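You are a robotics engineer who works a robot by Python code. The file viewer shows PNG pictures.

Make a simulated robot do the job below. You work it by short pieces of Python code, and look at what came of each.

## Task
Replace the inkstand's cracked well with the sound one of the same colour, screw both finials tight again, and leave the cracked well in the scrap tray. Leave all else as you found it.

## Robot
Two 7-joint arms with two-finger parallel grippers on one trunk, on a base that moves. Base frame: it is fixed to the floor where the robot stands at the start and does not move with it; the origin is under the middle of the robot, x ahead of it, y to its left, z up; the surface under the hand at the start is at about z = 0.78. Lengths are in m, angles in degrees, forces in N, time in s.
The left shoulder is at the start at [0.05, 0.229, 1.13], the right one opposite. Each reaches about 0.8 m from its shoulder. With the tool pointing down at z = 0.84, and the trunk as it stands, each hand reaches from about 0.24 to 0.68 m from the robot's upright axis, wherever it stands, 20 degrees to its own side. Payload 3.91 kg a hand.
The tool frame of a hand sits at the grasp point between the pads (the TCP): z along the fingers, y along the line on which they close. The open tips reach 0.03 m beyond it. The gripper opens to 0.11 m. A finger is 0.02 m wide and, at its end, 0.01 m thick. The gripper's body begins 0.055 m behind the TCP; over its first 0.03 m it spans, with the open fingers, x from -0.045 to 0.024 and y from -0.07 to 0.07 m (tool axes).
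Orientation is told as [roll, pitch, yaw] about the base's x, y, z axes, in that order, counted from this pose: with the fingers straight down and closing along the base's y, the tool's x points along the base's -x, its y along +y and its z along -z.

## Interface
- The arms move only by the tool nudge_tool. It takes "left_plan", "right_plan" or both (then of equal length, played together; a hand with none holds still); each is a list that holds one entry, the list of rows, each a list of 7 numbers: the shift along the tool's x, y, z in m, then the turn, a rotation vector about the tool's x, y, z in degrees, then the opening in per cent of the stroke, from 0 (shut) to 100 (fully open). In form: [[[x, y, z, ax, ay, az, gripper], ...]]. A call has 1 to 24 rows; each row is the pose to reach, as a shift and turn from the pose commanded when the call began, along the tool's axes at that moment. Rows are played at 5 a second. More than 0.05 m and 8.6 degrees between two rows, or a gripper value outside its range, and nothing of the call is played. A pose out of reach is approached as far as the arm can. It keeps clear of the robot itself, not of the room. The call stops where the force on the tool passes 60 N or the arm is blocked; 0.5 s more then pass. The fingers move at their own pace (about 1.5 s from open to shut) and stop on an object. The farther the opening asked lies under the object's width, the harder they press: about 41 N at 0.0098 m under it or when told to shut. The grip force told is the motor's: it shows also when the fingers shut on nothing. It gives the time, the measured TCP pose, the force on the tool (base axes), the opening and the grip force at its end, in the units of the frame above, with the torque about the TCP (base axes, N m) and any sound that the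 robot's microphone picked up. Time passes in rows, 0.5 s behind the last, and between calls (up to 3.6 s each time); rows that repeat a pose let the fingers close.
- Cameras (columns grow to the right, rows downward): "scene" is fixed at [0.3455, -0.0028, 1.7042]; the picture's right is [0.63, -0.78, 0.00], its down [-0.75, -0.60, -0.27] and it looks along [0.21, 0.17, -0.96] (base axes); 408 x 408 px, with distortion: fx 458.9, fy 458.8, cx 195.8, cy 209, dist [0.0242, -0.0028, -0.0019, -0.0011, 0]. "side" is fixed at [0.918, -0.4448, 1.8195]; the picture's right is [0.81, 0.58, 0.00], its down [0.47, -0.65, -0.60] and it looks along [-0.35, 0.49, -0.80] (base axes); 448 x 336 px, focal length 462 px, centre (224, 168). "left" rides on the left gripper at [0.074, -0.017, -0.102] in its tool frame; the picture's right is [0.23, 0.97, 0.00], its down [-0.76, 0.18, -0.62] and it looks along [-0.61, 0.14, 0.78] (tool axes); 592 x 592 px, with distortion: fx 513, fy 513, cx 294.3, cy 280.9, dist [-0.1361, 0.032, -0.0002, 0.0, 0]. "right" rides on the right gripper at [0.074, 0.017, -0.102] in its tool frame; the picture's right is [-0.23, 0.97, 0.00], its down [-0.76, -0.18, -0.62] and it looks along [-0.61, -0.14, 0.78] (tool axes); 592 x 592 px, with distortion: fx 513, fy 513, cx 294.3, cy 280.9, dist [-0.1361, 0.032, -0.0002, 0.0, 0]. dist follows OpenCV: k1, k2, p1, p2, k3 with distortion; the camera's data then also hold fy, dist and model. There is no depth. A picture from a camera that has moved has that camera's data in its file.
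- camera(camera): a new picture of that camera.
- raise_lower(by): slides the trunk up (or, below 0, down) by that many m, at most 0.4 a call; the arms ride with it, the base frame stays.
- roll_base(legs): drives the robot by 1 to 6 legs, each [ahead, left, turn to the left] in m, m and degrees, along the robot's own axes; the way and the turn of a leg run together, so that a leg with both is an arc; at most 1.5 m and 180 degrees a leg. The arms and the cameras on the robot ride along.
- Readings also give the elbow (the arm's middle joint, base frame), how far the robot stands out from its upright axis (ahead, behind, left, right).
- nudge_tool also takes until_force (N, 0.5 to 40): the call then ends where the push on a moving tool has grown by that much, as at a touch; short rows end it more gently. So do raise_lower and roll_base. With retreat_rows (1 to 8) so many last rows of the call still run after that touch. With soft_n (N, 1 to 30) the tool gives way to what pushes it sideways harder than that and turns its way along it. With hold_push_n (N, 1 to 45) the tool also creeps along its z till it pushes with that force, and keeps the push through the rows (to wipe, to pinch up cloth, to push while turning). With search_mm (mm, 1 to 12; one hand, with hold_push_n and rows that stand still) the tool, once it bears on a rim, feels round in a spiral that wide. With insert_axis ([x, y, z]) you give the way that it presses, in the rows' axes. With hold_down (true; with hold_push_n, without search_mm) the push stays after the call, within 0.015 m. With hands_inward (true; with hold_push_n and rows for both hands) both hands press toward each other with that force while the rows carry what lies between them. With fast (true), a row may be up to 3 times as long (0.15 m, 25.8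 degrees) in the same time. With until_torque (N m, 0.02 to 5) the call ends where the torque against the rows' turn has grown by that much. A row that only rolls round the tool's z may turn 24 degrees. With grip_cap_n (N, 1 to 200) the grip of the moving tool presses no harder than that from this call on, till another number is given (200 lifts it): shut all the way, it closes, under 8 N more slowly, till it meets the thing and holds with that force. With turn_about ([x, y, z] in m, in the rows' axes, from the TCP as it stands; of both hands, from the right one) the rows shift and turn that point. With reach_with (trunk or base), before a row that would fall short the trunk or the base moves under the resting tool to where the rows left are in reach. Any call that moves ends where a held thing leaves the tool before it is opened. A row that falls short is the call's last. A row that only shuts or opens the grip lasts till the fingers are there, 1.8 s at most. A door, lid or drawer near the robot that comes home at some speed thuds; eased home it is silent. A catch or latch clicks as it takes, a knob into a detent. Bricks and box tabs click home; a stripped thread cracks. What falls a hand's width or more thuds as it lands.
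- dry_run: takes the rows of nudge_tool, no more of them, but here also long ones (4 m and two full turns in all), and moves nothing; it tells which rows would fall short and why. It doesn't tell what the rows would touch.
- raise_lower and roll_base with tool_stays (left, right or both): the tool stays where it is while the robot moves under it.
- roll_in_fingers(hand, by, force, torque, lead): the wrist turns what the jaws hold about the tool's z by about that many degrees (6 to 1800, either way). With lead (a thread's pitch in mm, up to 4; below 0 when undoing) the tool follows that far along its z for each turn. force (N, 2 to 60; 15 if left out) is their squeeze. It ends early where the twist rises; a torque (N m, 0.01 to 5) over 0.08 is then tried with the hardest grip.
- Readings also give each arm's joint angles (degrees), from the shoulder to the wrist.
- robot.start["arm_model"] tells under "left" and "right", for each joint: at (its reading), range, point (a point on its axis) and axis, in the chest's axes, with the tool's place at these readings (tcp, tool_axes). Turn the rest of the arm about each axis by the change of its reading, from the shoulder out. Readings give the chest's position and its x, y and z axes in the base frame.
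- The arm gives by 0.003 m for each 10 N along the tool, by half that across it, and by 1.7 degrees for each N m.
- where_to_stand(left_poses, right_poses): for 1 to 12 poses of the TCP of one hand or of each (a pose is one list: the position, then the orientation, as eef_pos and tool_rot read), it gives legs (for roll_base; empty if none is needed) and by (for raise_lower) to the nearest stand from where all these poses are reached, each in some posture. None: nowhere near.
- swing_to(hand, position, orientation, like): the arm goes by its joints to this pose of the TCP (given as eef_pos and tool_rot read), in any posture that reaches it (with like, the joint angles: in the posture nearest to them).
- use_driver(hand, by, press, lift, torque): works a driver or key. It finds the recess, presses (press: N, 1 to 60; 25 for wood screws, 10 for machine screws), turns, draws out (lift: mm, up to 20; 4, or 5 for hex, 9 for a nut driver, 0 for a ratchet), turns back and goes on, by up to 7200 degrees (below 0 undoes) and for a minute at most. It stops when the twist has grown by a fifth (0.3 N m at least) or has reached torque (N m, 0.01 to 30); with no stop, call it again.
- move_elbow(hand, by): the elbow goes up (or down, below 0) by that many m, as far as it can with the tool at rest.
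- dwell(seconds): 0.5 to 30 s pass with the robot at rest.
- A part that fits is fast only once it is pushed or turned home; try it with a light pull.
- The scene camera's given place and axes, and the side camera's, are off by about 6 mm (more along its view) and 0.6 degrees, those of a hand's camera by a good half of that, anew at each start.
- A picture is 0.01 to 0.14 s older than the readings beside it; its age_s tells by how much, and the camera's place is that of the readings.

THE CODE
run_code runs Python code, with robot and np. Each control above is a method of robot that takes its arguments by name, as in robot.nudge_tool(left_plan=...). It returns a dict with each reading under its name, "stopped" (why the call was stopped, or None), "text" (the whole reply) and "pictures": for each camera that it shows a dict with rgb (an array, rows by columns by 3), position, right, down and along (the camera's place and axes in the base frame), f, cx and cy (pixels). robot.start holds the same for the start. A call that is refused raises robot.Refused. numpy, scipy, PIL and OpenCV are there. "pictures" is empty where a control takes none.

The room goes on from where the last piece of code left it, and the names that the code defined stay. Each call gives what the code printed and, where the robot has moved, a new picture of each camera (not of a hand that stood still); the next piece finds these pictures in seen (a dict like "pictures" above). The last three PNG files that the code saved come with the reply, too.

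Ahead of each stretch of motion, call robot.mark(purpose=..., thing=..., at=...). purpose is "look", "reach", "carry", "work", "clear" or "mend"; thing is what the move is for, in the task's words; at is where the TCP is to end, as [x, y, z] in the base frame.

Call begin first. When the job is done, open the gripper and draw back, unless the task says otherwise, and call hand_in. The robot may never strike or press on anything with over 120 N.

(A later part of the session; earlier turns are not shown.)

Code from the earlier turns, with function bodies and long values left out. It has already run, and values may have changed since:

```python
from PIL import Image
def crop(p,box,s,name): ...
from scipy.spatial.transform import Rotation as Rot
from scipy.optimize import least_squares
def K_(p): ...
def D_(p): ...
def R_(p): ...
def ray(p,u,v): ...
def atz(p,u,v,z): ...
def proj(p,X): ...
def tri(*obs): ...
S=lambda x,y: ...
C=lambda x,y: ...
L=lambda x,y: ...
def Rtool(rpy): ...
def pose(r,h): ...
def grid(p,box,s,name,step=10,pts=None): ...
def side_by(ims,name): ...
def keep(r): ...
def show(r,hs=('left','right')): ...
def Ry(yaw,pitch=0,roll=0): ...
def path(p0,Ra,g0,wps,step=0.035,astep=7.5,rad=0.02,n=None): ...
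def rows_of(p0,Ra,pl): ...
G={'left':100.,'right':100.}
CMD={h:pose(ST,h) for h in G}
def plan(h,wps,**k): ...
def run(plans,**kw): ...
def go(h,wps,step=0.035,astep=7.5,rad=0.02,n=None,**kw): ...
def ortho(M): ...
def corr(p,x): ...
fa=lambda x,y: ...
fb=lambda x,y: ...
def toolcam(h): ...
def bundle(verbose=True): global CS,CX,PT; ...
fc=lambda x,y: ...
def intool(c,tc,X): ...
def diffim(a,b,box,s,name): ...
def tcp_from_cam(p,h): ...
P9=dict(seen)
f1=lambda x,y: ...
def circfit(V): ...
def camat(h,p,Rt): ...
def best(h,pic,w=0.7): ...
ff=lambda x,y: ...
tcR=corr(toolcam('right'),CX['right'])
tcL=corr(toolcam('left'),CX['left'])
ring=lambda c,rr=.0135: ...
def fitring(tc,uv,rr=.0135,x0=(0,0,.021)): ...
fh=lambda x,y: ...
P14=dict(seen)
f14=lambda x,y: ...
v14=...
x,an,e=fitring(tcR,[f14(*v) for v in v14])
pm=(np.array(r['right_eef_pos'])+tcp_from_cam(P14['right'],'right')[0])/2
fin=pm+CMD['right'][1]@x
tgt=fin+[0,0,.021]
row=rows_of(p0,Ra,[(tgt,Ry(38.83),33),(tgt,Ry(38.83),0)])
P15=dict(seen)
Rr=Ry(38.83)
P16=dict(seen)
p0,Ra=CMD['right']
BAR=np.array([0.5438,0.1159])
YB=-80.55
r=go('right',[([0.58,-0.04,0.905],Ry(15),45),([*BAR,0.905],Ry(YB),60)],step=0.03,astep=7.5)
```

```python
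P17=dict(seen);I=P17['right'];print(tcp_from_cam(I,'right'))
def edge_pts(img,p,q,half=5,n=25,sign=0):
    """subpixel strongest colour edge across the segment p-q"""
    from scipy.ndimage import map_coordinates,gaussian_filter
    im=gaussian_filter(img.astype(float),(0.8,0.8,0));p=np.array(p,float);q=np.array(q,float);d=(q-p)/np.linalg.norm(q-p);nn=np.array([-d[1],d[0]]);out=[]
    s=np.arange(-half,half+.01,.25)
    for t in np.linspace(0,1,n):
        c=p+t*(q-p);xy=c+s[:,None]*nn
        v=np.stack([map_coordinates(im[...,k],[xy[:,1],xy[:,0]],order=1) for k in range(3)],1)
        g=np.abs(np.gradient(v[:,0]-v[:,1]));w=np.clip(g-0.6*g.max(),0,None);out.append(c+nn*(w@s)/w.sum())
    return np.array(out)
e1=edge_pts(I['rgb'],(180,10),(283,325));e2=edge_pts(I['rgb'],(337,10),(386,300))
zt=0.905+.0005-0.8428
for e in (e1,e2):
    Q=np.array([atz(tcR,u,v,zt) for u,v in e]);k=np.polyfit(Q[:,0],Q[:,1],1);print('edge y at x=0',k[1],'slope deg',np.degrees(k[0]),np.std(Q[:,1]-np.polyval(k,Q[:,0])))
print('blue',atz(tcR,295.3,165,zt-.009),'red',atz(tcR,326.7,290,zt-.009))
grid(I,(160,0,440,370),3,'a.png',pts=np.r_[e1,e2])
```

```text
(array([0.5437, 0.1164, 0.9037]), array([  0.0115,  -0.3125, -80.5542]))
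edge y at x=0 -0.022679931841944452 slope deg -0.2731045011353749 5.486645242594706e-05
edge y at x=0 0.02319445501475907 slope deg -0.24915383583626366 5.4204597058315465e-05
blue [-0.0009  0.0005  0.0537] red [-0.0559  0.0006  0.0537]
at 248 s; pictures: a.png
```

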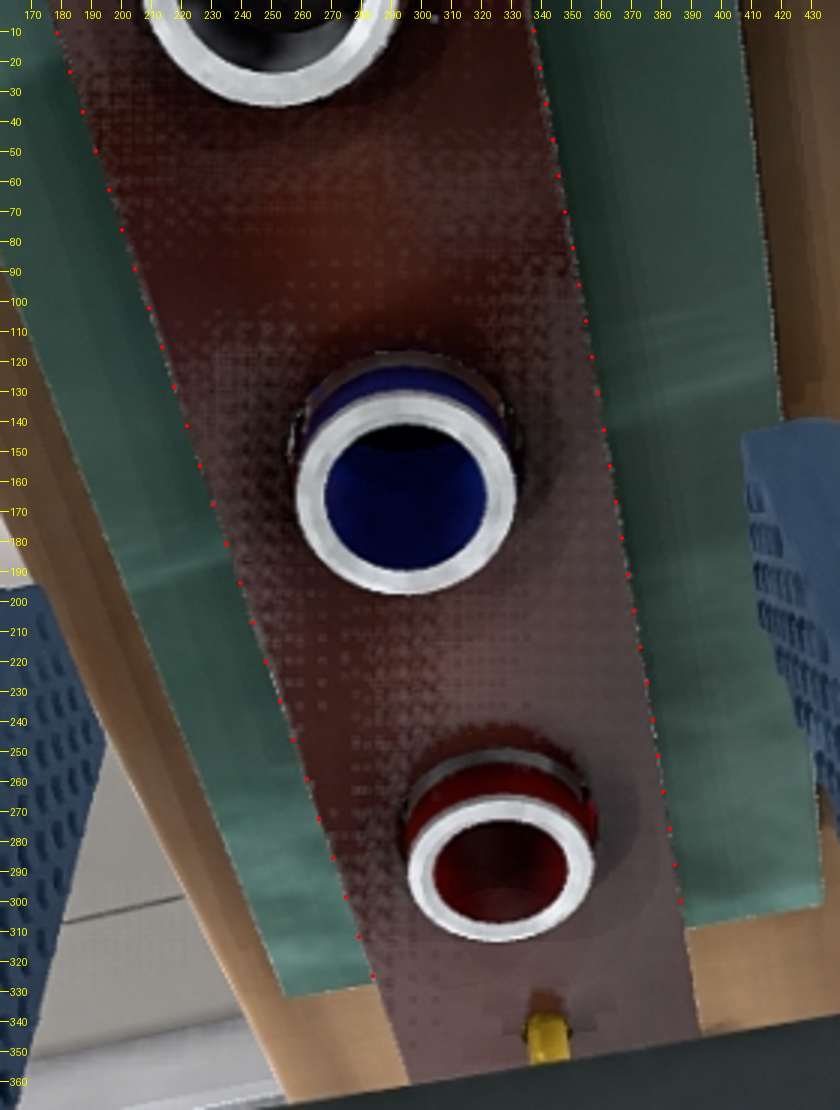

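```python
p0,Ra=CMD['right']
Rb=Ra@Rot.from_rotvec([0,0,np.radians(-0.26)]).as_matrix()
tgt=p0+Ra@np.array([-.0007,.00025,.044])
robot.mark(purpose='reach',thing='inkstand bar',at=list(map(float,tgt)))
rows=plan('right',[(tgt,Rb,54)],step=0.016);rows.append(rows[-1][:6]+[0])
r=run({'right':rows},grip_cap_n=30)
BARPOSE=CMD['right']
rc=robot.camera(camera='right');I0=rc['pictures']['right'];print(tcp_from_cam(I0,'right'))
Image.fromarray(I0['rgb']).save('a.png')
if np.linalg.norm(r['right_force'])<6 and r['right_grip_width']>.04:
    robot.mark(purpose='carry',thing='inkstand bar',at=list(map(float,tgt+[0,0,.028])))
    r=run({'right':[[0,0,-d,0,0,0,0] for d in (.003,.008,.013,.018,.023,.028)]},until_force=8)
```

```text
t 250.5 stopped None
right [0.5442, 0.1153, 0.8621] [0.0, -0.1, -80.1] F [0.7, -0.9, 0.3] T [0.07, 0.02, 0.0] w 0.0451 24.5 q [77.8, 2.6, -89.2, 80.7, -102.1, 88.4, -21.7]
right cmd [0.5442 0.1153 0.861 ] meas-cmd mm [0.0385 0.0495 1.1   ]
(array([0.5441, 0.1155, 0.8599]), array([ -0.0698,  -0.0299, -80.1155]))
t 252.1 stopped None
right [0.5437, 0.1161, 0.8892] [-0.1, -0.2, -80.1] F [-0.7, -0.9, -0.4] T [-0.01, -0.01, 0.01] w 0.0451 24.3 q [80.3, 2.7, -87.3, 81.8, -99.9, 91.0, -21.1]
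right cmd [0.5442 0.1153 0.889 ] meas-cmd mm [-0.4615  0.8495  0.2   ]
at 252 s; pictures: scene, right, side, a.png
```

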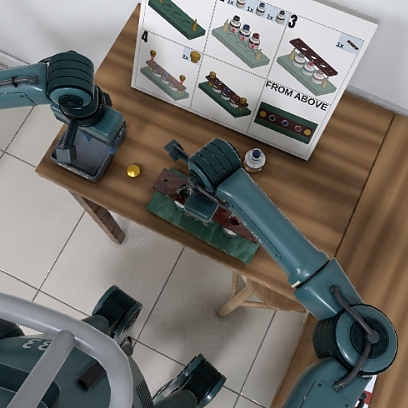

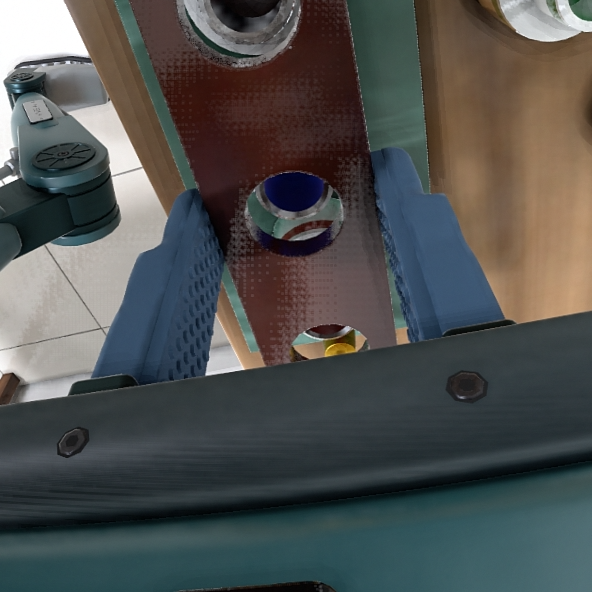

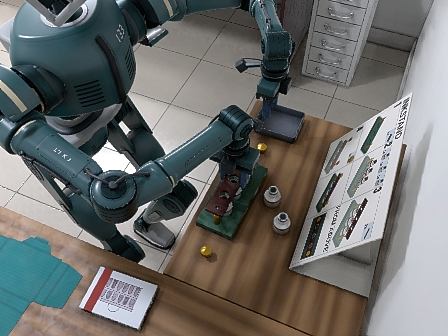

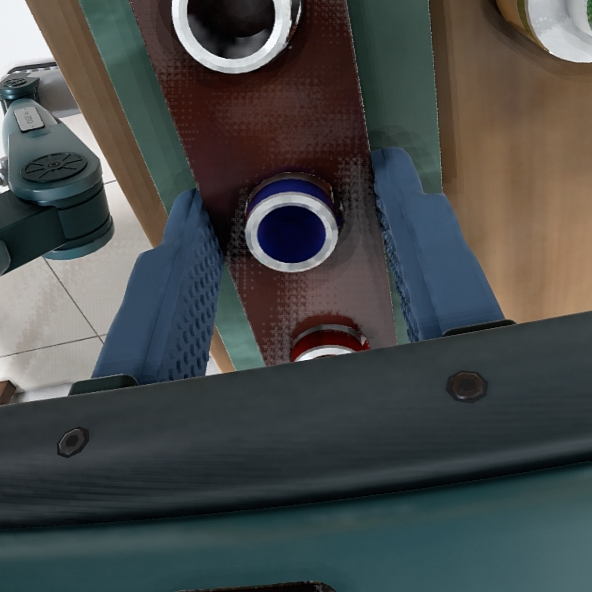

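```python
P18=dict(seen);LIFT=CMD['right']
hold=[0.583,-0.125,0.905]
robot.mark(purpose='carry',thing='inkstand bar',at=hold)
r=go('right',[([0.549,0.086,0.902],Rb,0),(hold,Rb,0)],step=0.032)
tgt=[0.5437,0.1165,0.915]
robot.mark(purpose='reach',thing='cracked well',at=tgt)
r=go('left',[([0.536,0.16,0.925],Ry(9.5),36),(tgt,Ry(9.5),36)],step=0.035)
```

```text
t 254.5 stopped None
right [0.5813, -0.1265, 0.904] [-0.1, -0.1, -80.1] F [-0.3, -0.2, -0.4] T [-0.02, 0.01, 0.0] w 0.0451 24.7 q [80.9, 41.0, -84.3, 99.3, -96.9, 91.0, -42.1]
right cmd [ 0.583 -0.125  0.905] meas-cmd mm [-1.7 -1.5 -1. ]
t 256.9 stopped None
left [0.5446, 0.115, 0.9141] [0.6, -0.1, 9.9] F [0.0, 0.1, -0.1] T [-0.01, -0.02, 0.02] w 0.0393 0.1 q [75.0, 25.0, -76.1, 101.1, 77.7, -100.2, 83.2]
left cmd [0.5437 0.1165 0.915 ] meas-cmd mm [ 0.9 -1.5 -0.9]
at 257 s; pictures: scene, right, left, side
```

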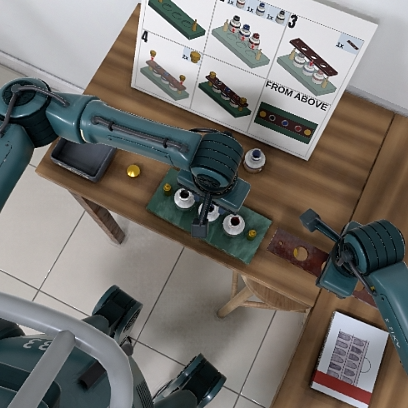

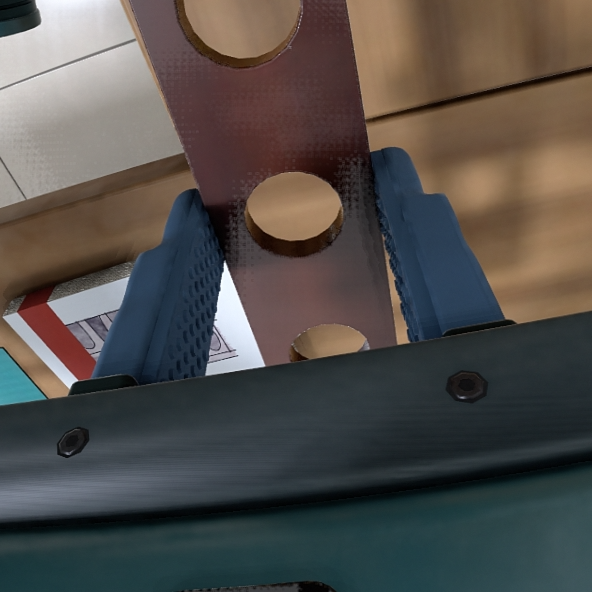

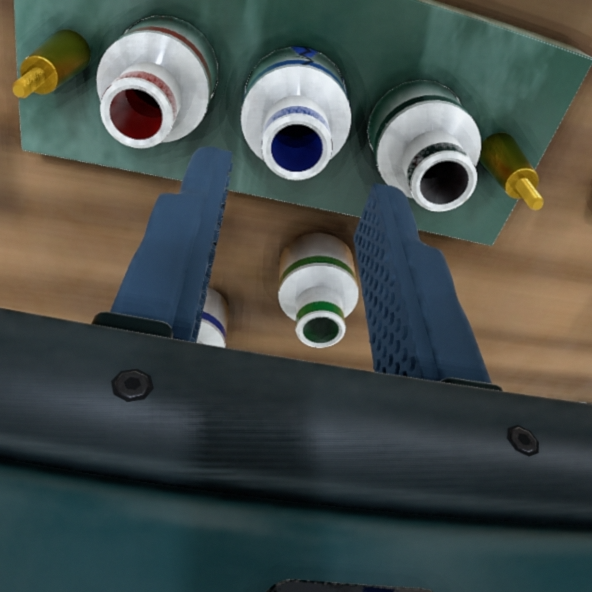

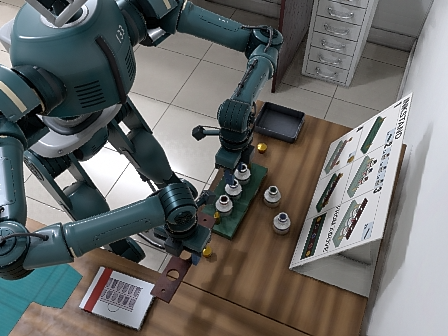

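```python
P19=dict(seen);J=P19['left'];print(tcp_from_cam(J,'left'))
grid(J,(0,0,592,260),2.7,'a.png',step=20)
grid(J,(225,30,375,195),7,'b.png')
def ring_edge(img,c,r0,r1,n=48,inner=True):
    """dark-to-bright edge of a well's mouth, along rays from c"""
    from scipy.ndimage import map_coordinates,gaussian_filter
    im=gaussian_filter(img.astype(float).min(2),0.7);s=np.arange(r0,r1,.2);out=[]
    for t in np.linspace(0,2*np.pi,n,endpoint=False):
        d=np.array([np.cos(t),np.sin(t)]);xy=np.array(c)+s[:,None]*d
        v=map_coordinates(im,[xy[:,1],xy[:,0]],order=1);g=np.gradient(v)
        i=np.argmax(g>0.5*g.max());j=np.arange(max(i-6,0),min(i+12,len(s)));w=np.clip(g[j]-0.4*g[j].max(),0,None)
        out.append(np.array(c)+d*(w@s[j])/w.sum())
    return np.array(out)
def fitcirc(cam,uv,rr=None,z=None,z0=.06):
    def res(x):
        zz=z if z is not None else x[2];r_=rr if rr is not None else x[2]
        Q=np.array([atz(cam,u,v,zz) for u,v in uv]);return (np.linalg.norm(Q[:,:2]-x[:2],axis=1)-r_)*1000
    c=atz(cam,*uv.mean(0),z if z is not None else z0)
    s=least_squares(res,[c[0],c[1],.009 if z is not None else z0],loss='soft_l1',f_scale=.1,x_scale=.001);return s.x,np.median(np.abs(s.fun))
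eb=ring_edge(J['rgb'],(297,148),15,33);er=ring_edge(J['rgb'],(135,113),15,34);ek=ring_edge(J['rgb'],(444,182),15,31)
Jb=corr(best('left',J,.5),CX['left'])
for e in(er,eb,ek):print(fitcirc(Jb,e,z=.8515),fitcirc(tcL,e,z=.915-.8515))
grid(J,(80,70,500,220),3.5,'c.png',pts=np.r_[eb,er,ek])
```

```text
(array([0.5447, 0.1156, 0.9149]), array([ 0.5184, -0.0892,  9.8272]))
(array([0.553 , 0.0619, 0.0088]), np.float64(0.02830260158342892)) (array([ 0.0003, -0.0552,  0.0089]), np.float64(0.025554521429110508))
(array([0.5439, 0.1165, 0.0088]), np.float64(0.028127783738857853)) (array([0.0002, 0.0002, 0.0088]), np.float64(0.02981455818398121))
(array([0.5349, 0.1708, 0.0088]), np.float64(0.03325788060934247)) (array([0.0001, 0.0552, 0.0088]), np.float64(0.032984727948837285))
at 257 s; pictures: a.png, b.png, c.png
```

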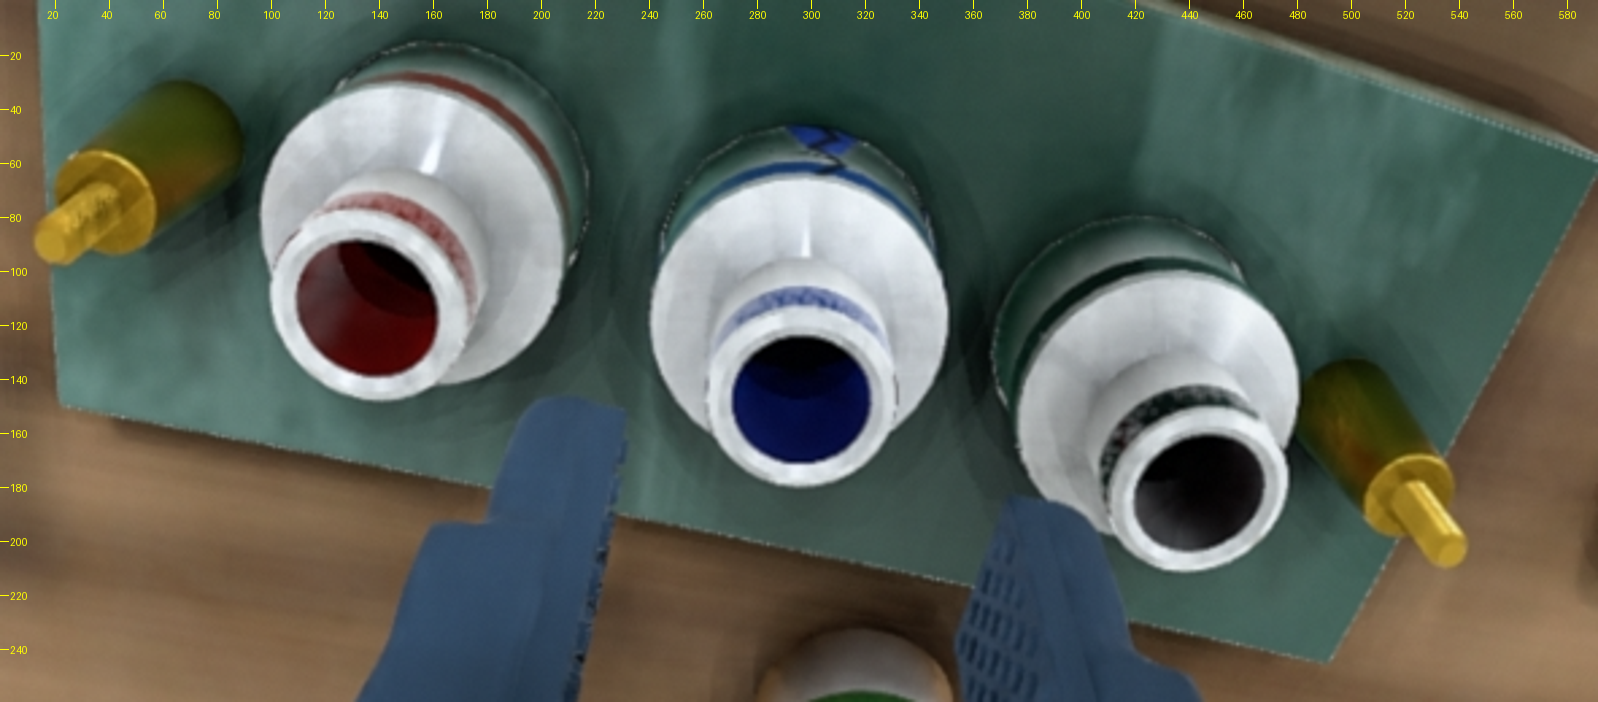

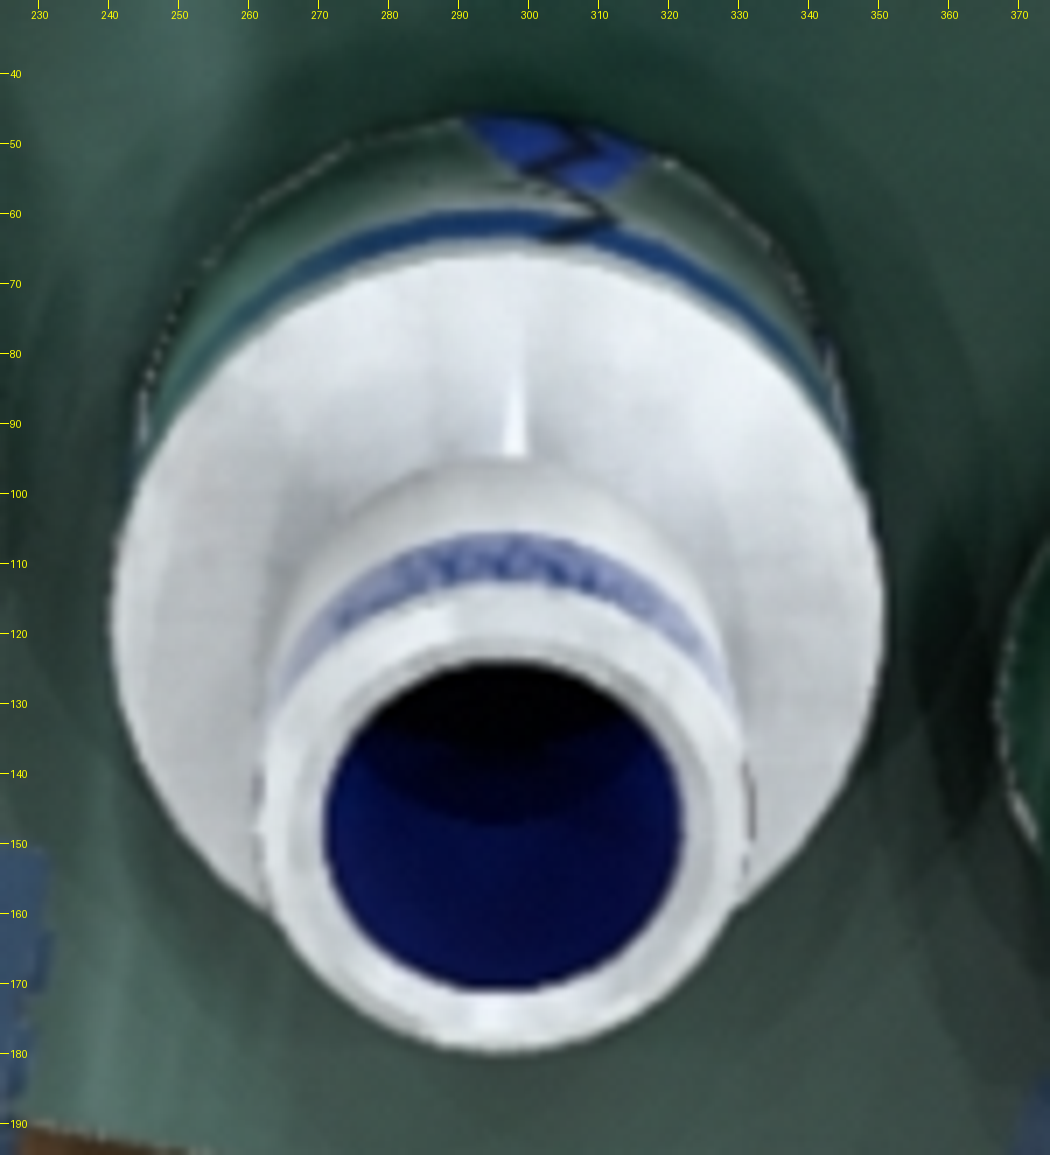

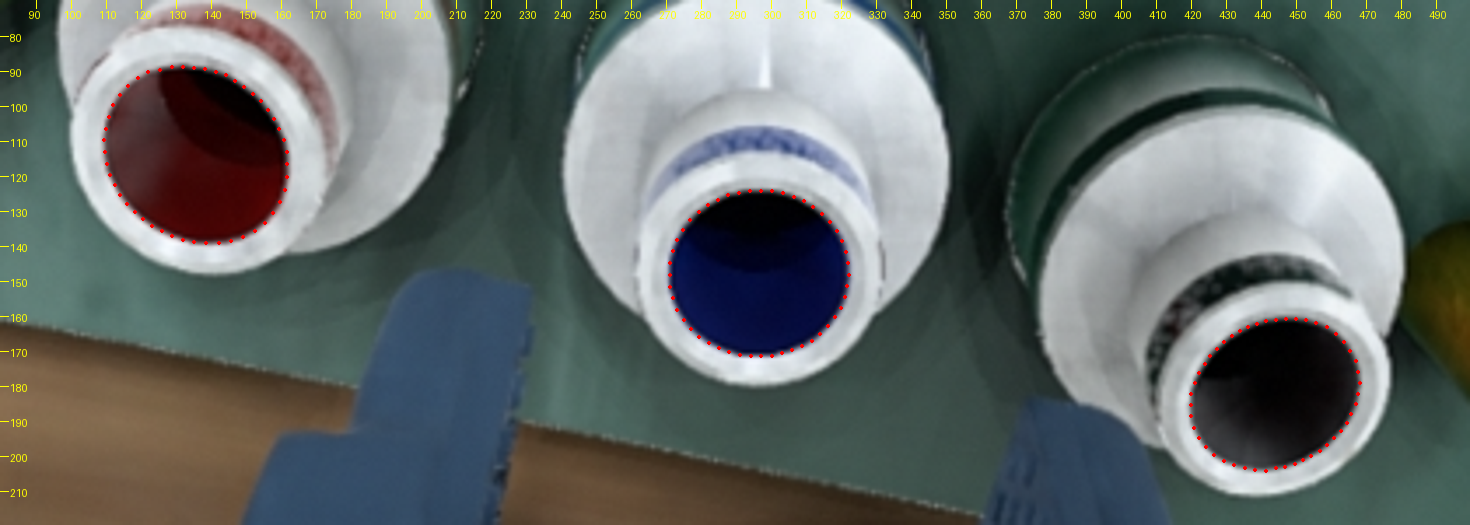

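```python
CMD['left']=(np.array([0.5442,0.1158,0.9148]),Rtool([0.5,-0.09,9.83]))
p0,Ra=CMD['left'];W=p0+Ra@np.array([.0002,.0002,.0635]);print(W)
Rw=Ry(9.6);tgt=W+[0,0,.016]
robot.mark(purpose='reach',thing='cracked well',at=list(map(float,tgt)))
rows=plan('left',[(tgt,Rw,31)],step=0.017);rows.append(rows[-1][:6]+[0])
r=run({'left':rows},grip_cap_n=20)
WELLPOSE=CMD['left']
K0=robot.camera(camera='left')['pictures']['left'];print(tcp_from_cam(K0,'left'));Image.fromarray(K0['rgb']).save('a.png')
if np.linalg.norm(r['left_force'])<6 and r['left_grip_width']>.02:
    robot.mark(purpose='carry',thing='cracked well',at=list(map(float,tgt+[0,0,.015])))
    r=run({'left':[[0,0,-d,0,0,0,0] for d in (.005,.01,.015)]},until_force=8)
```

```text
[0.544  0.1165 0.8513]
t 259.2 stopped None
left [0.5433, 0.1165, 0.8671] [-0.5, 0.1, 9.3] F [-1.0, -0.7, -0.3] T [0.0, 0.0, 0.01] w 0.0231 19.2 q [70.2, 26.0, -78.4, 100.5, 73.0, -95.2, 81.2]
left cmd [0.544  0.1165 0.8673] meas-cmd mm [-0.6725 -0.0259 -0.2039]
(array([0.5451, 0.118 , 0.868 ]), array([-0.4963, -0.0914,  9.2004]))
t 260.2 stopped None
left [0.5436, 0.116, 0.8824] [-0.6, 0.1, 9.4] F [1.2, 0.3, -0.2] T [0.0, 0.0, -0.04] w 0.023 19.0 q [71.4, 25.9, -77.3, 100.9, 74.4, -96.7, 81.5]
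left cmd [0.544  0.1165 0.8823] meas-cmd mm [-0.3725 -0.5259  0.0961]
at 260 s; pictures: scene, left, side, a.png
```

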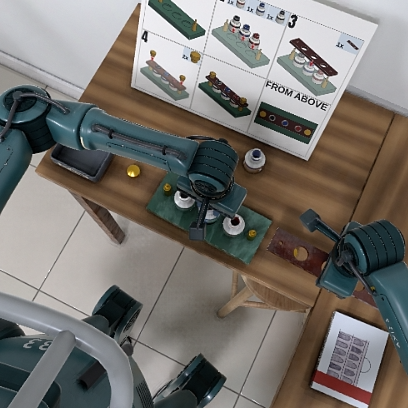

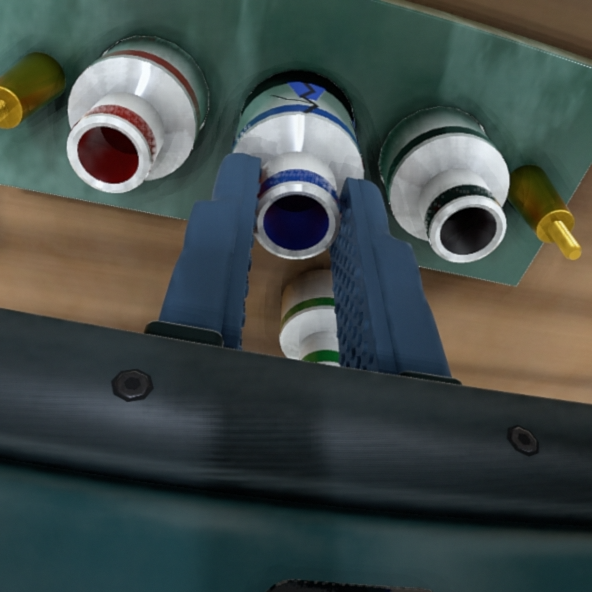

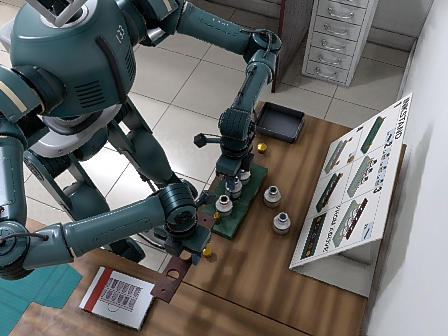

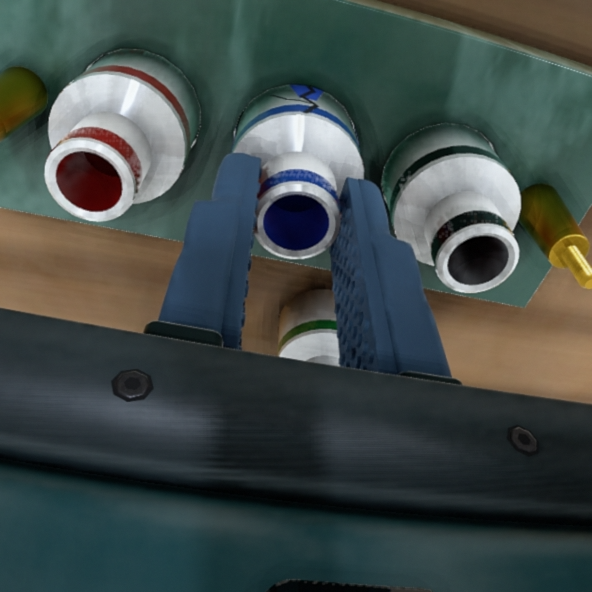

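```python
P20=dict(seen)
c9=corr(P9['left'],CX['left']);cs=CS['S']
T=[tri((c9,577,45),(cs,50.5,156))[0],tri((c9,287,243),(cs,128,125))[0],tri((c9,470,270),(cs,80,108))[0]];print(T)
TC=(T[0]+T[1])/2;print('tray centre',TC)
CMD['left']=(CMD['left'][0],Rtool([-0.5,0.03,9.3]))
Rw=Ry(9.6);tx,ty=float(TC[0]),float(TC[1])
assert abs(tx-.513)<.015 and abs(ty-.41)<.015
robot.mark(purpose='carry',thing='cracked well',at=[tx,ty,0.855])
r=go('left',[([0.544,0.1165,0.948],Rw,0),([0.53,0.25,0.948],Rw,0),([tx,ty,0.92],Rw,0),([tx,ty,0.866],Rw,0)],step=0.03,rad=0.018)
r=run({'left':[[0,0,d,0,0,0,0] for d in (.003,.006,.008,.010,.012,.014,.016,.018,.02)]},until_force=3)
```

```text
[array([0.4344, 0.4522, 0.7979]), array([0.594 , 0.3783, 0.7852]), array([0.5529, 0.4711, 0.812 ])]
tray centre [0.5142 0.4152 0.7916]
t 264.1 stopped None
left [0.5122, 0.413, 0.8658] [0.3, -0.2, 9.9] F [0.3, 0.4, -0.7] T [0.01, 0.02, -0.03] w 0.023 18.6 q [65.9, 74.1, -75.3, 110.2, 80.7, -84.2, 45.6]
left cmd [0.5142 0.4152 0.866 ] meas-cmd mm [-2.0042 -2.2489 -0.2   ]
t 266.0 stopped stopped in row 7 (left hand): the force on the tool changed by as much as was asked; the commanded pose now lies on the row's line, as far along as the tool got
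left [0.5128, 0.4156, 0.8555] [0.3, -0.2, 9.9] F [0.0, 1.0, 1.2] T [-0.02, 0.02, 0.0] w 0.023 19.0 q [64.6, 73.6, -75.8, 109.3, 79.7, -82.7, 45.3]
left cmd [0.5128 0.4156 0.8555] meas-cmd mm [0. 0. 0.]
at 266 s; pictures: scene, left, side
```

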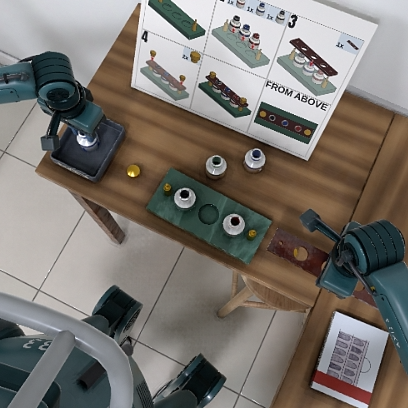

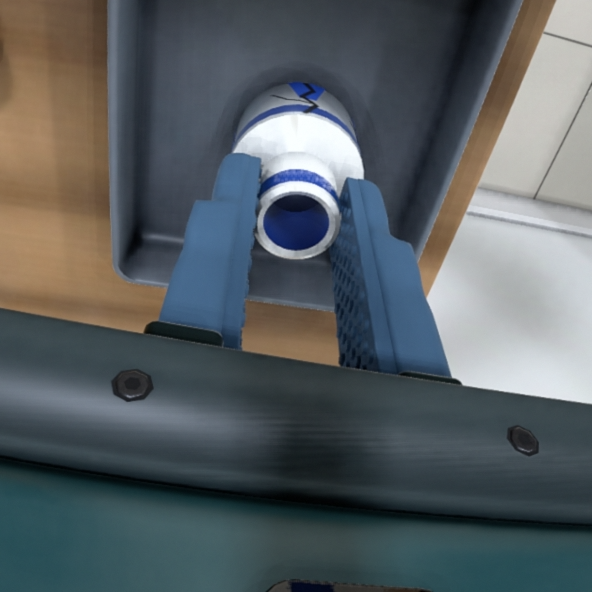

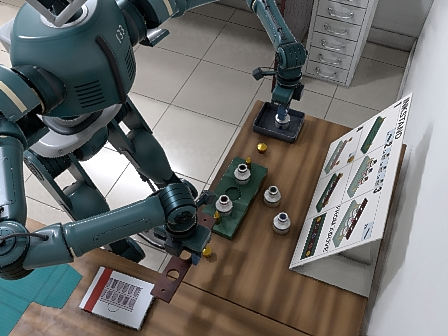

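```python
P21=dict(seen)
tr=tri((CS['S'],378,24),(CS['C'],382,237));br=tri((CS['S'],308,160),(CS['C'],289,268));print('sheet top right',tr,'bottom right',br)
CMD['left']=(np.array([0.5132,0.4148,0.8555]),Rtool([0.2,-0.1,9.8]))
robot.mark(purpose='clear',thing='cracked well',at=[0.5132,0.4148,0.895])
r=run({'left':[[0,0,0,0,0,0,36],[0,0,-.012,0,0,0,36],[0,0,-.04,0,0,0,36]]})
tgt=[0.694,0.1145,0.897]
rows=plan('left',[([0.53,0.385,0.92],Rw,36),([0.675,0.15,0.915],Rw,36),(tgt,Rw,36)],step=0.035)
d=robot.dry_run(left_plan=[rows]);print(d['text'])
if tr[0][0]-br[0][0]>0.07 and 'every row' in d['text']:
    robot.mark(purpose='reach',thing='sound blue well',at=tgt)
    r=run({'left':rows})
```

```text
sheet top right (array([0.9193, 0.0641, 1.0454]), [0.0001, 0.0001]) bottom right (array([0.7719, 0.026 , 0.7876]), [0.0, 0.0])
t 267.2 stopped None
left [0.5125, 0.4131, 0.8965] [0.3, -0.2, 9.8] F [0.5, 0.5, 0.0] T [0.03, 0.01, 0.02] w 0.0393 0.1 q [68.2, 74.6, -72.6, 111.0, 83.0, -88.5, 45.5]
left cmd [0.5132 0.4147 0.8955] meas-cmd mm [-0.655  -1.5505  1.0003]
every row is in reach
t 270.3 stopped None
left [0.6929, 0.1159, 0.8958] [0.3, -0.1, 9.8] F [0.2, -0.2, 0.0] T [0.03, -0.04, 0.01] w 0.0393 0.1 q [79.5, 9.6, -77.3, 55.4, 75.1, -93.1, 54.1]
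left cmd [0.694  0.1145 0.897 ] meas-cmd mm [-1.1  1.4 -1.2]
at 270 s; pictures: scene, left, side
```

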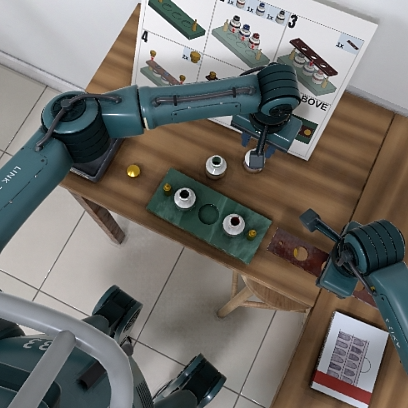

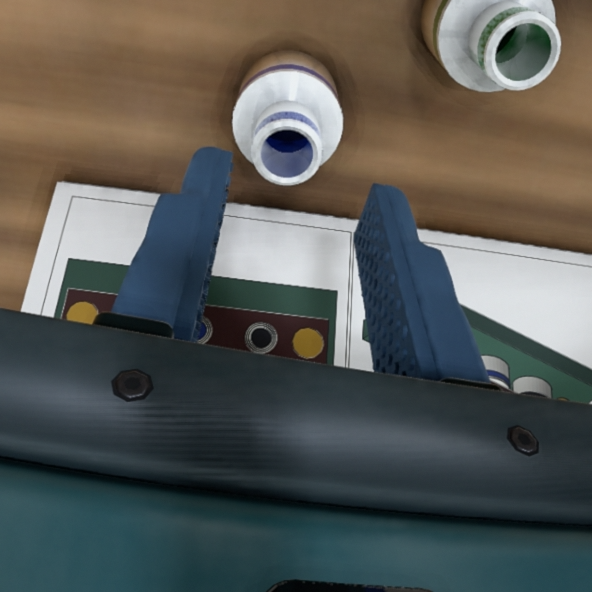

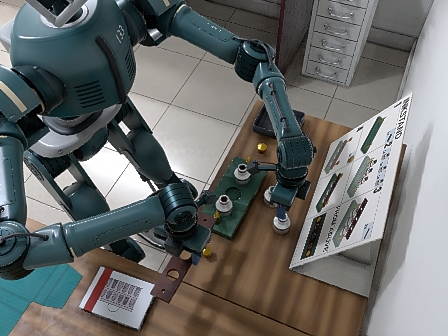

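```python
P22=dict(seen);M=P22['left'];print(tcp_from_cam(M,'left'))
es=ring_edge(M['rgb'],(287,153),17,31)
print(fitcirc(tcL,es,rr=.0088),fitcirc(tcL,es,z=.061))
e0=ring_edge(K0['rgb'],(297,221),20,39);print('held ref',fitcirc(tcL,e0,rr=.0088,z0=.016),fitcirc(tcL,e0,z=.016))
print('J ref',fitcirc(tcL,eb,rr=.0088))
grid(M,(215,35,365,200),7,'a.png',pts=es)
```

```text
(array([0.694 , 0.1164, 0.8958]), array([ 0.23  , -0.1055,  9.8296]))
(array([-0.0012, -0.0029,  0.0603]), np.float64(0.026085679308285314)) (array([-0.0015, -0.0029,  0.0088]), np.float64(0.02620499077319368))
held ref (array([-0.    , -0.0001,  0.0157]), np.float64(0.026793935090105823)) (array([-0.0002, -0.    ,  0.0088]), np.float64(0.026751063405022757))
J ref (array([0.0004, 0.0001, 0.0631]), np.float64(0.029769083639558623))
at 270 s; pictures: a.png
```

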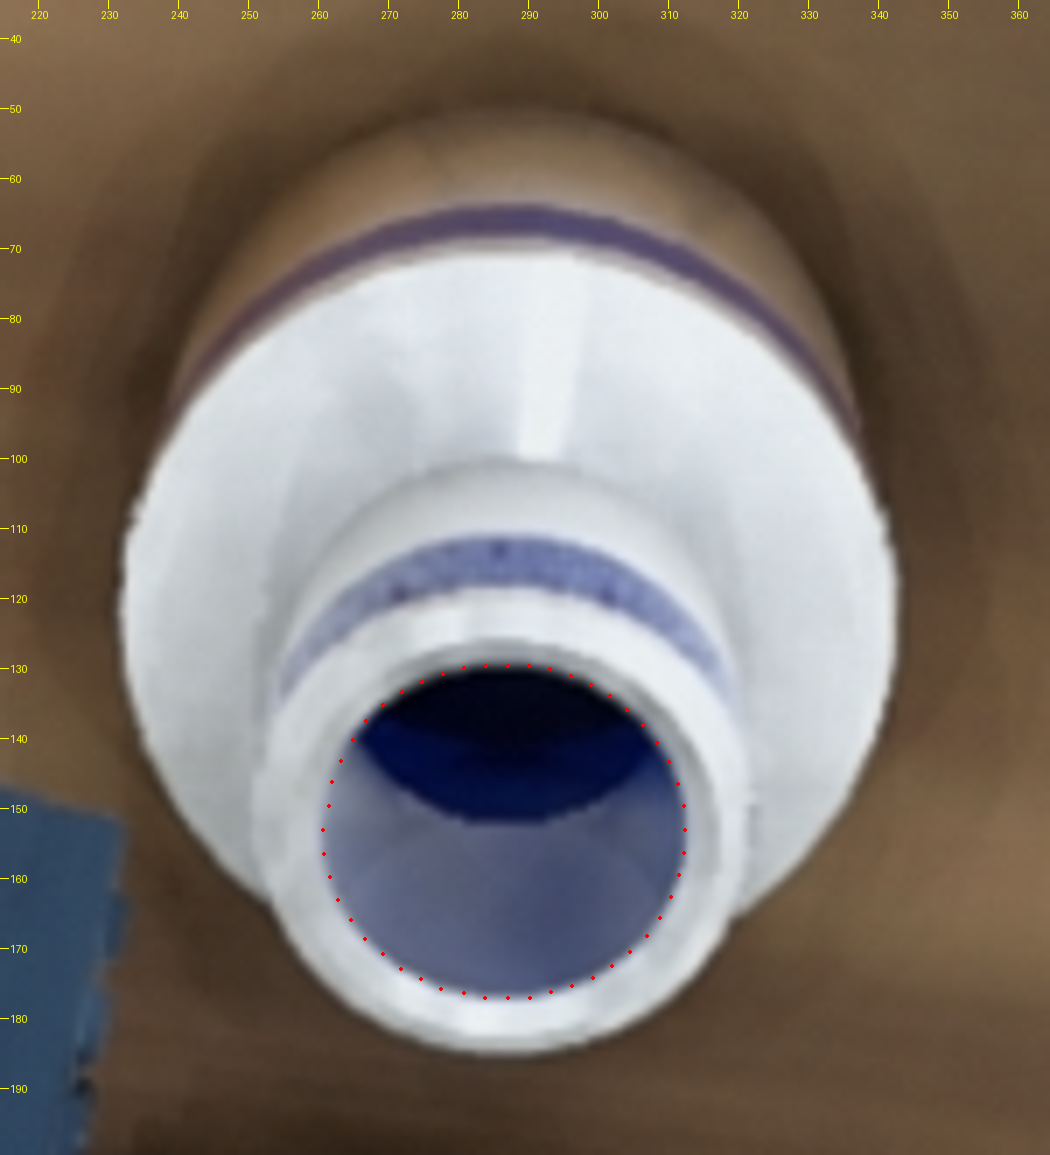

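```python
p0,Ra=CMD['left'];tgt=p0+Ra@np.array([-.0013,-.0029,.0446]);mid=p0+Ra@np.array([-.0013,-.0029,.022])
robot.mark(purpose='reach',thing='sound blue well',at=list(map(float,tgt)))
rows=plan('left',[(mid,Rw,34),(tgt,Rw,31)],step=0.017);rows.append(rows[-1][:6]+[0])
r=run({'left':rows},grip_cap_n=20)
K1=robot.camera(camera='left')['pictures']['left']
e1=ring_edge(K1['rgb'],(297,221),20,39);print('held',fitcirc(tcL,e1,rr=.0088,z0=.016))
if np.linalg.norm(r['left_force'])<6 and r['left_grip_width']>.02:
    robot.mark(purpose='carry',thing='sound blue well',at=[0.544,0.1165,0.867])
    r=go('left',[(tgt+[0,0,.075],Rw,0),([0.544,0.1165,0.94],Rw,0),([0.544,0.1165,0.8823],Rw,0)],step=0.028,rad=0.022)
```

```text
t 272.0 stopped None
left [0.6955, 0.1123, 0.8515] [0.3, 0.3, 9.4] F [-0.6, 0.2, -0.1] T [-0.05, -0.03, 0.02] w 0.0226 14.4 q [75.6, 7.3, -78.2, 50.7, 72.9, -88.8, 51.5]
left cmd [0.6958 0.1119 0.8524] meas-cmd mm [-0.2654  0.4426 -0.9   ]
held (array([ 0.001 , -0.0002,  0.0141]), np.float64(0.019818249376893707))
t 275.0 stopped None
left [0.5419, 0.1171, 0.8824] [0.3, 0.2, 9.9] F [0.2, -0.7, -0.6] T [-0.01, 0.01, -0.03] w 0.0224 20.0 q [71.4, 25.7, -77.7, 100.8, 74.6, -97.1, 82.3]
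left cmd [0.544  0.1165 0.8823] meas-cmd mm [-2.1  0.6  0.1]
at 275 s; pictures: scene, left, side
```

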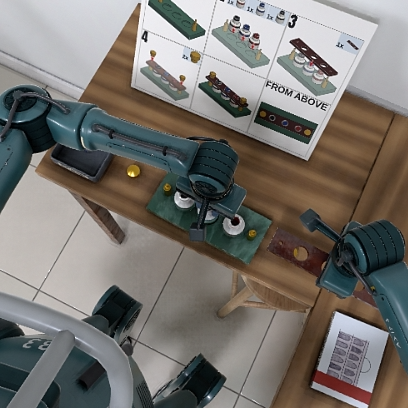

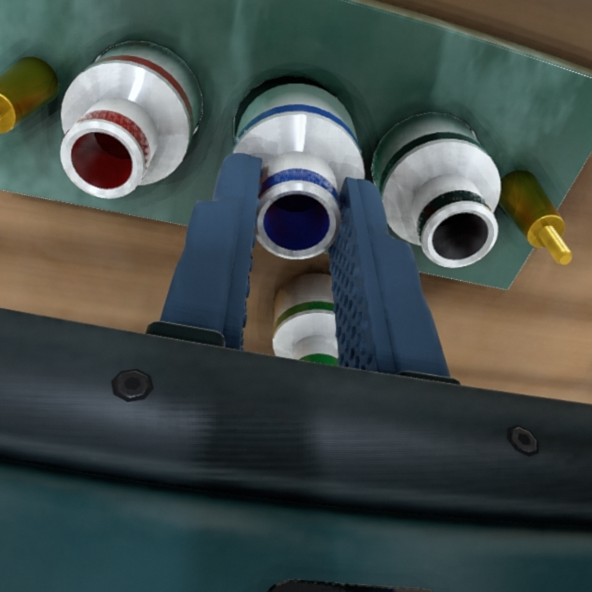

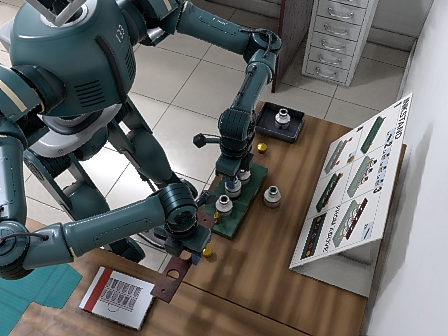

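```python
P23=dict(seen);N=P23['left'];print(tcp_from_cam(N,'left'))
def three(pic,cr,cb,ck,zn):
    out=[]
    for c,r0,r1,z0 in((cr,18,38,zn),(cb,20,39,.016),(ck,17,35,zn)):
        e=ring_edge(pic['rgb'],c,r0,r1);out.append((fitcirc(tcL,e,rr=.0088,z0=z0)[0],fitcirc(tcL,e,z=z0)[0]))
    out=np.array(out);print(np.round(out*1000,2).reshape(3,6));print('mid of neighbours',np.round((out[0]+out[2])/2*1000,2).ravel());return out
o20=three(P20['left'],(108,154),(297,221),(467,227),.031)
o23=three(N,(102,160),(297,221),(459,233),.031)
side_by([grid(q['left'],(220,55,380,270),4.5,None) for q in (P20,P23)],'a.png')
```

```text
(array([0.543 , 0.1182, 0.8807]), array([0.1751, 0.3832, 9.8644]))
[[  0.33 -55.12  31.41   0.55 -55.     8.77]
 [  0.01  -0.11  15.62  -0.22  -0.05   8.83]
 [  1.04  54.39  29.73   0.35  55.08   8.88]]
mid of neighbours [ 0.68 -0.37 30.57  0.45  0.04  8.83]
[[ -1.07 -56.52  30.07  -1.58 -56.8    8.86]
 [  0.67  -0.18  14.69  -0.13   0.02   8.9 ]
 [ -1.63  52.94  30.13  -2.12  53.41   8.86]]
mid of neighbours [-1.35 -1.79 30.1  -1.85 -1.69  8.86]
at 275 s; pictures: a.png
```

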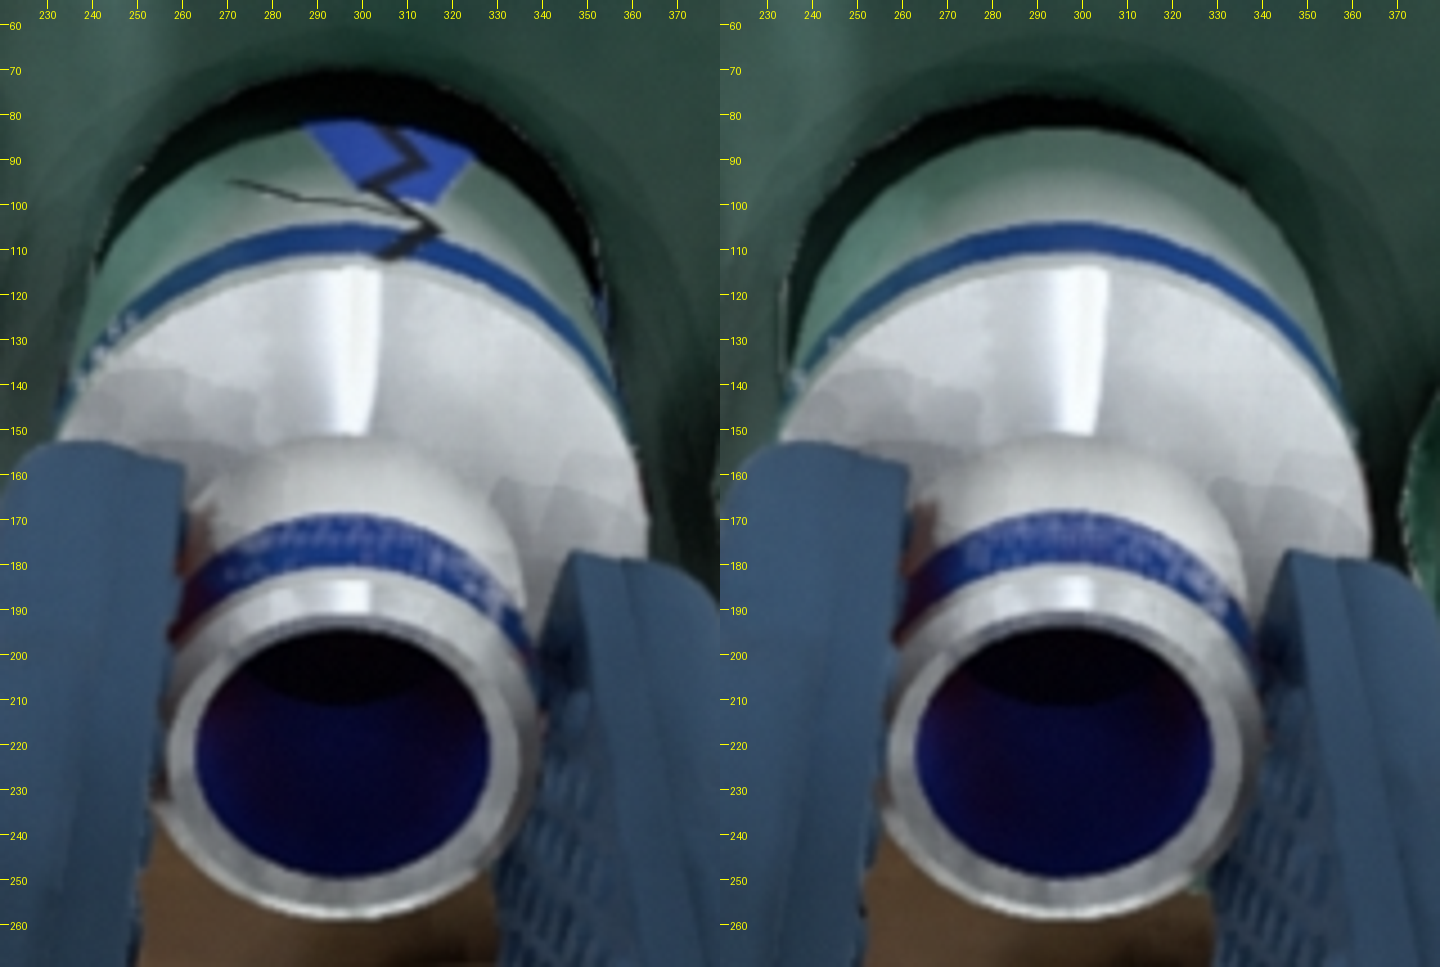

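```python
robot.mark(purpose='carry',thing='sound blue well',at=[0.546,0.1154,0.867])
pre=CMD['left']
r=run({'left':[[-.0019,-.0015,d,0,0,0,0] for d in (.003,.006,.009,.012,.014,.016,.018,.02)]},until_force=4)
```

```text
t 277.0 stopped stopped in row 7 (left hand): the force on the tool changed by as much as was asked; the commanded pose now lies on the row's line, as far along as the tool got
left [0.5462, 0.1143, 0.8669] [0.1, 0.3, 9.9] F [0.0, 0.5, 0.2] T [-0.05, 0.01, 0.02] w 0.0224 19.8 q [70.1, 25.2, -78.5, 99.3, 73.0, -95.6, 81.4]
left cmd [0.5462 0.1143 0.8669] meas-cmd mm [0. 0. 0.]
at 277 s; pictures: scene, left, side
```

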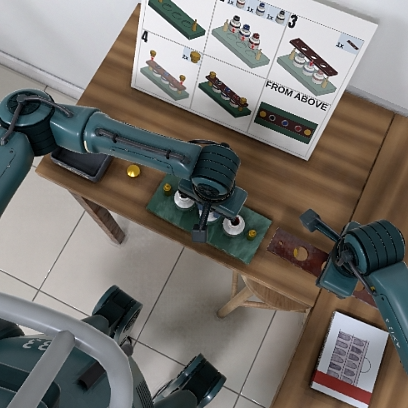

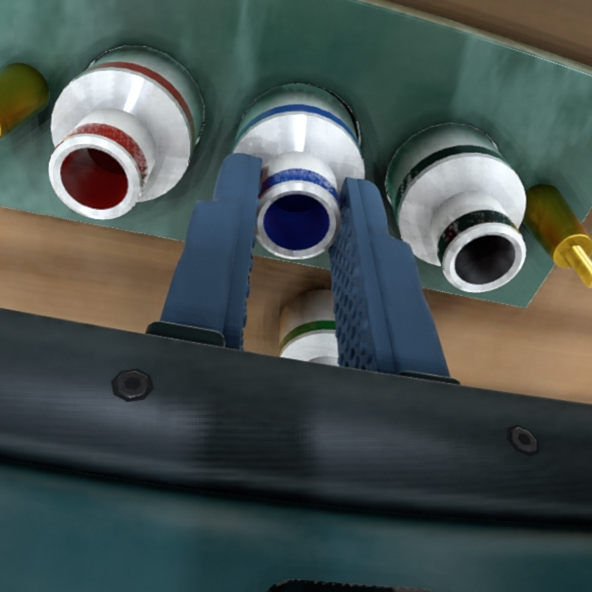

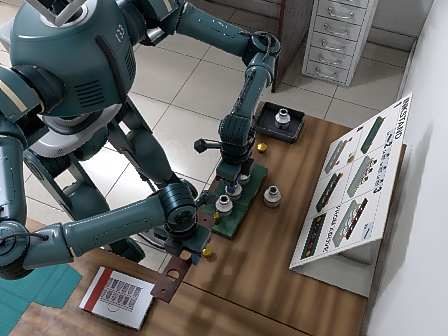

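```python
P24=dict(seen);O=P24['left'];print(tcp_from_cam(O,'left'))
oK=three(K0,(89,179),(297,221),(477,258),.016)
o24=three(O,(94,178),(297,221),(483,258),.016)
side_by([grid(q,(220,55,380,270),4.5,None) for q in (K0,O)],'a.png')
```

```text
(array([0.5458, 0.1157, 0.8668]), array([0.1345, 0.352 , 9.8389]))
[[ -0.54 -55.82  16.69  -0.12 -55.59   8.75]
 [ -0.01  -0.1   15.66  -0.22  -0.05   8.83]
 [  0.35  53.57  15.04  -0.24  54.15   8.87]]
mid of neighbours [-0.09 -1.12 15.86 -0.18 -0.72  8.81]
[[  1.71 -53.9   14.86   1.02 -54.25   8.89]
 [  0.61  -0.17  14.81  -0.12   0.01   8.89]
 [  1.05  55.44  15.05   0.47  56.03   8.87]]
mid of neighbours [ 1.38  0.77 14.95  0.75  0.89  8.88]
at 277 s; pictures: a.png
```

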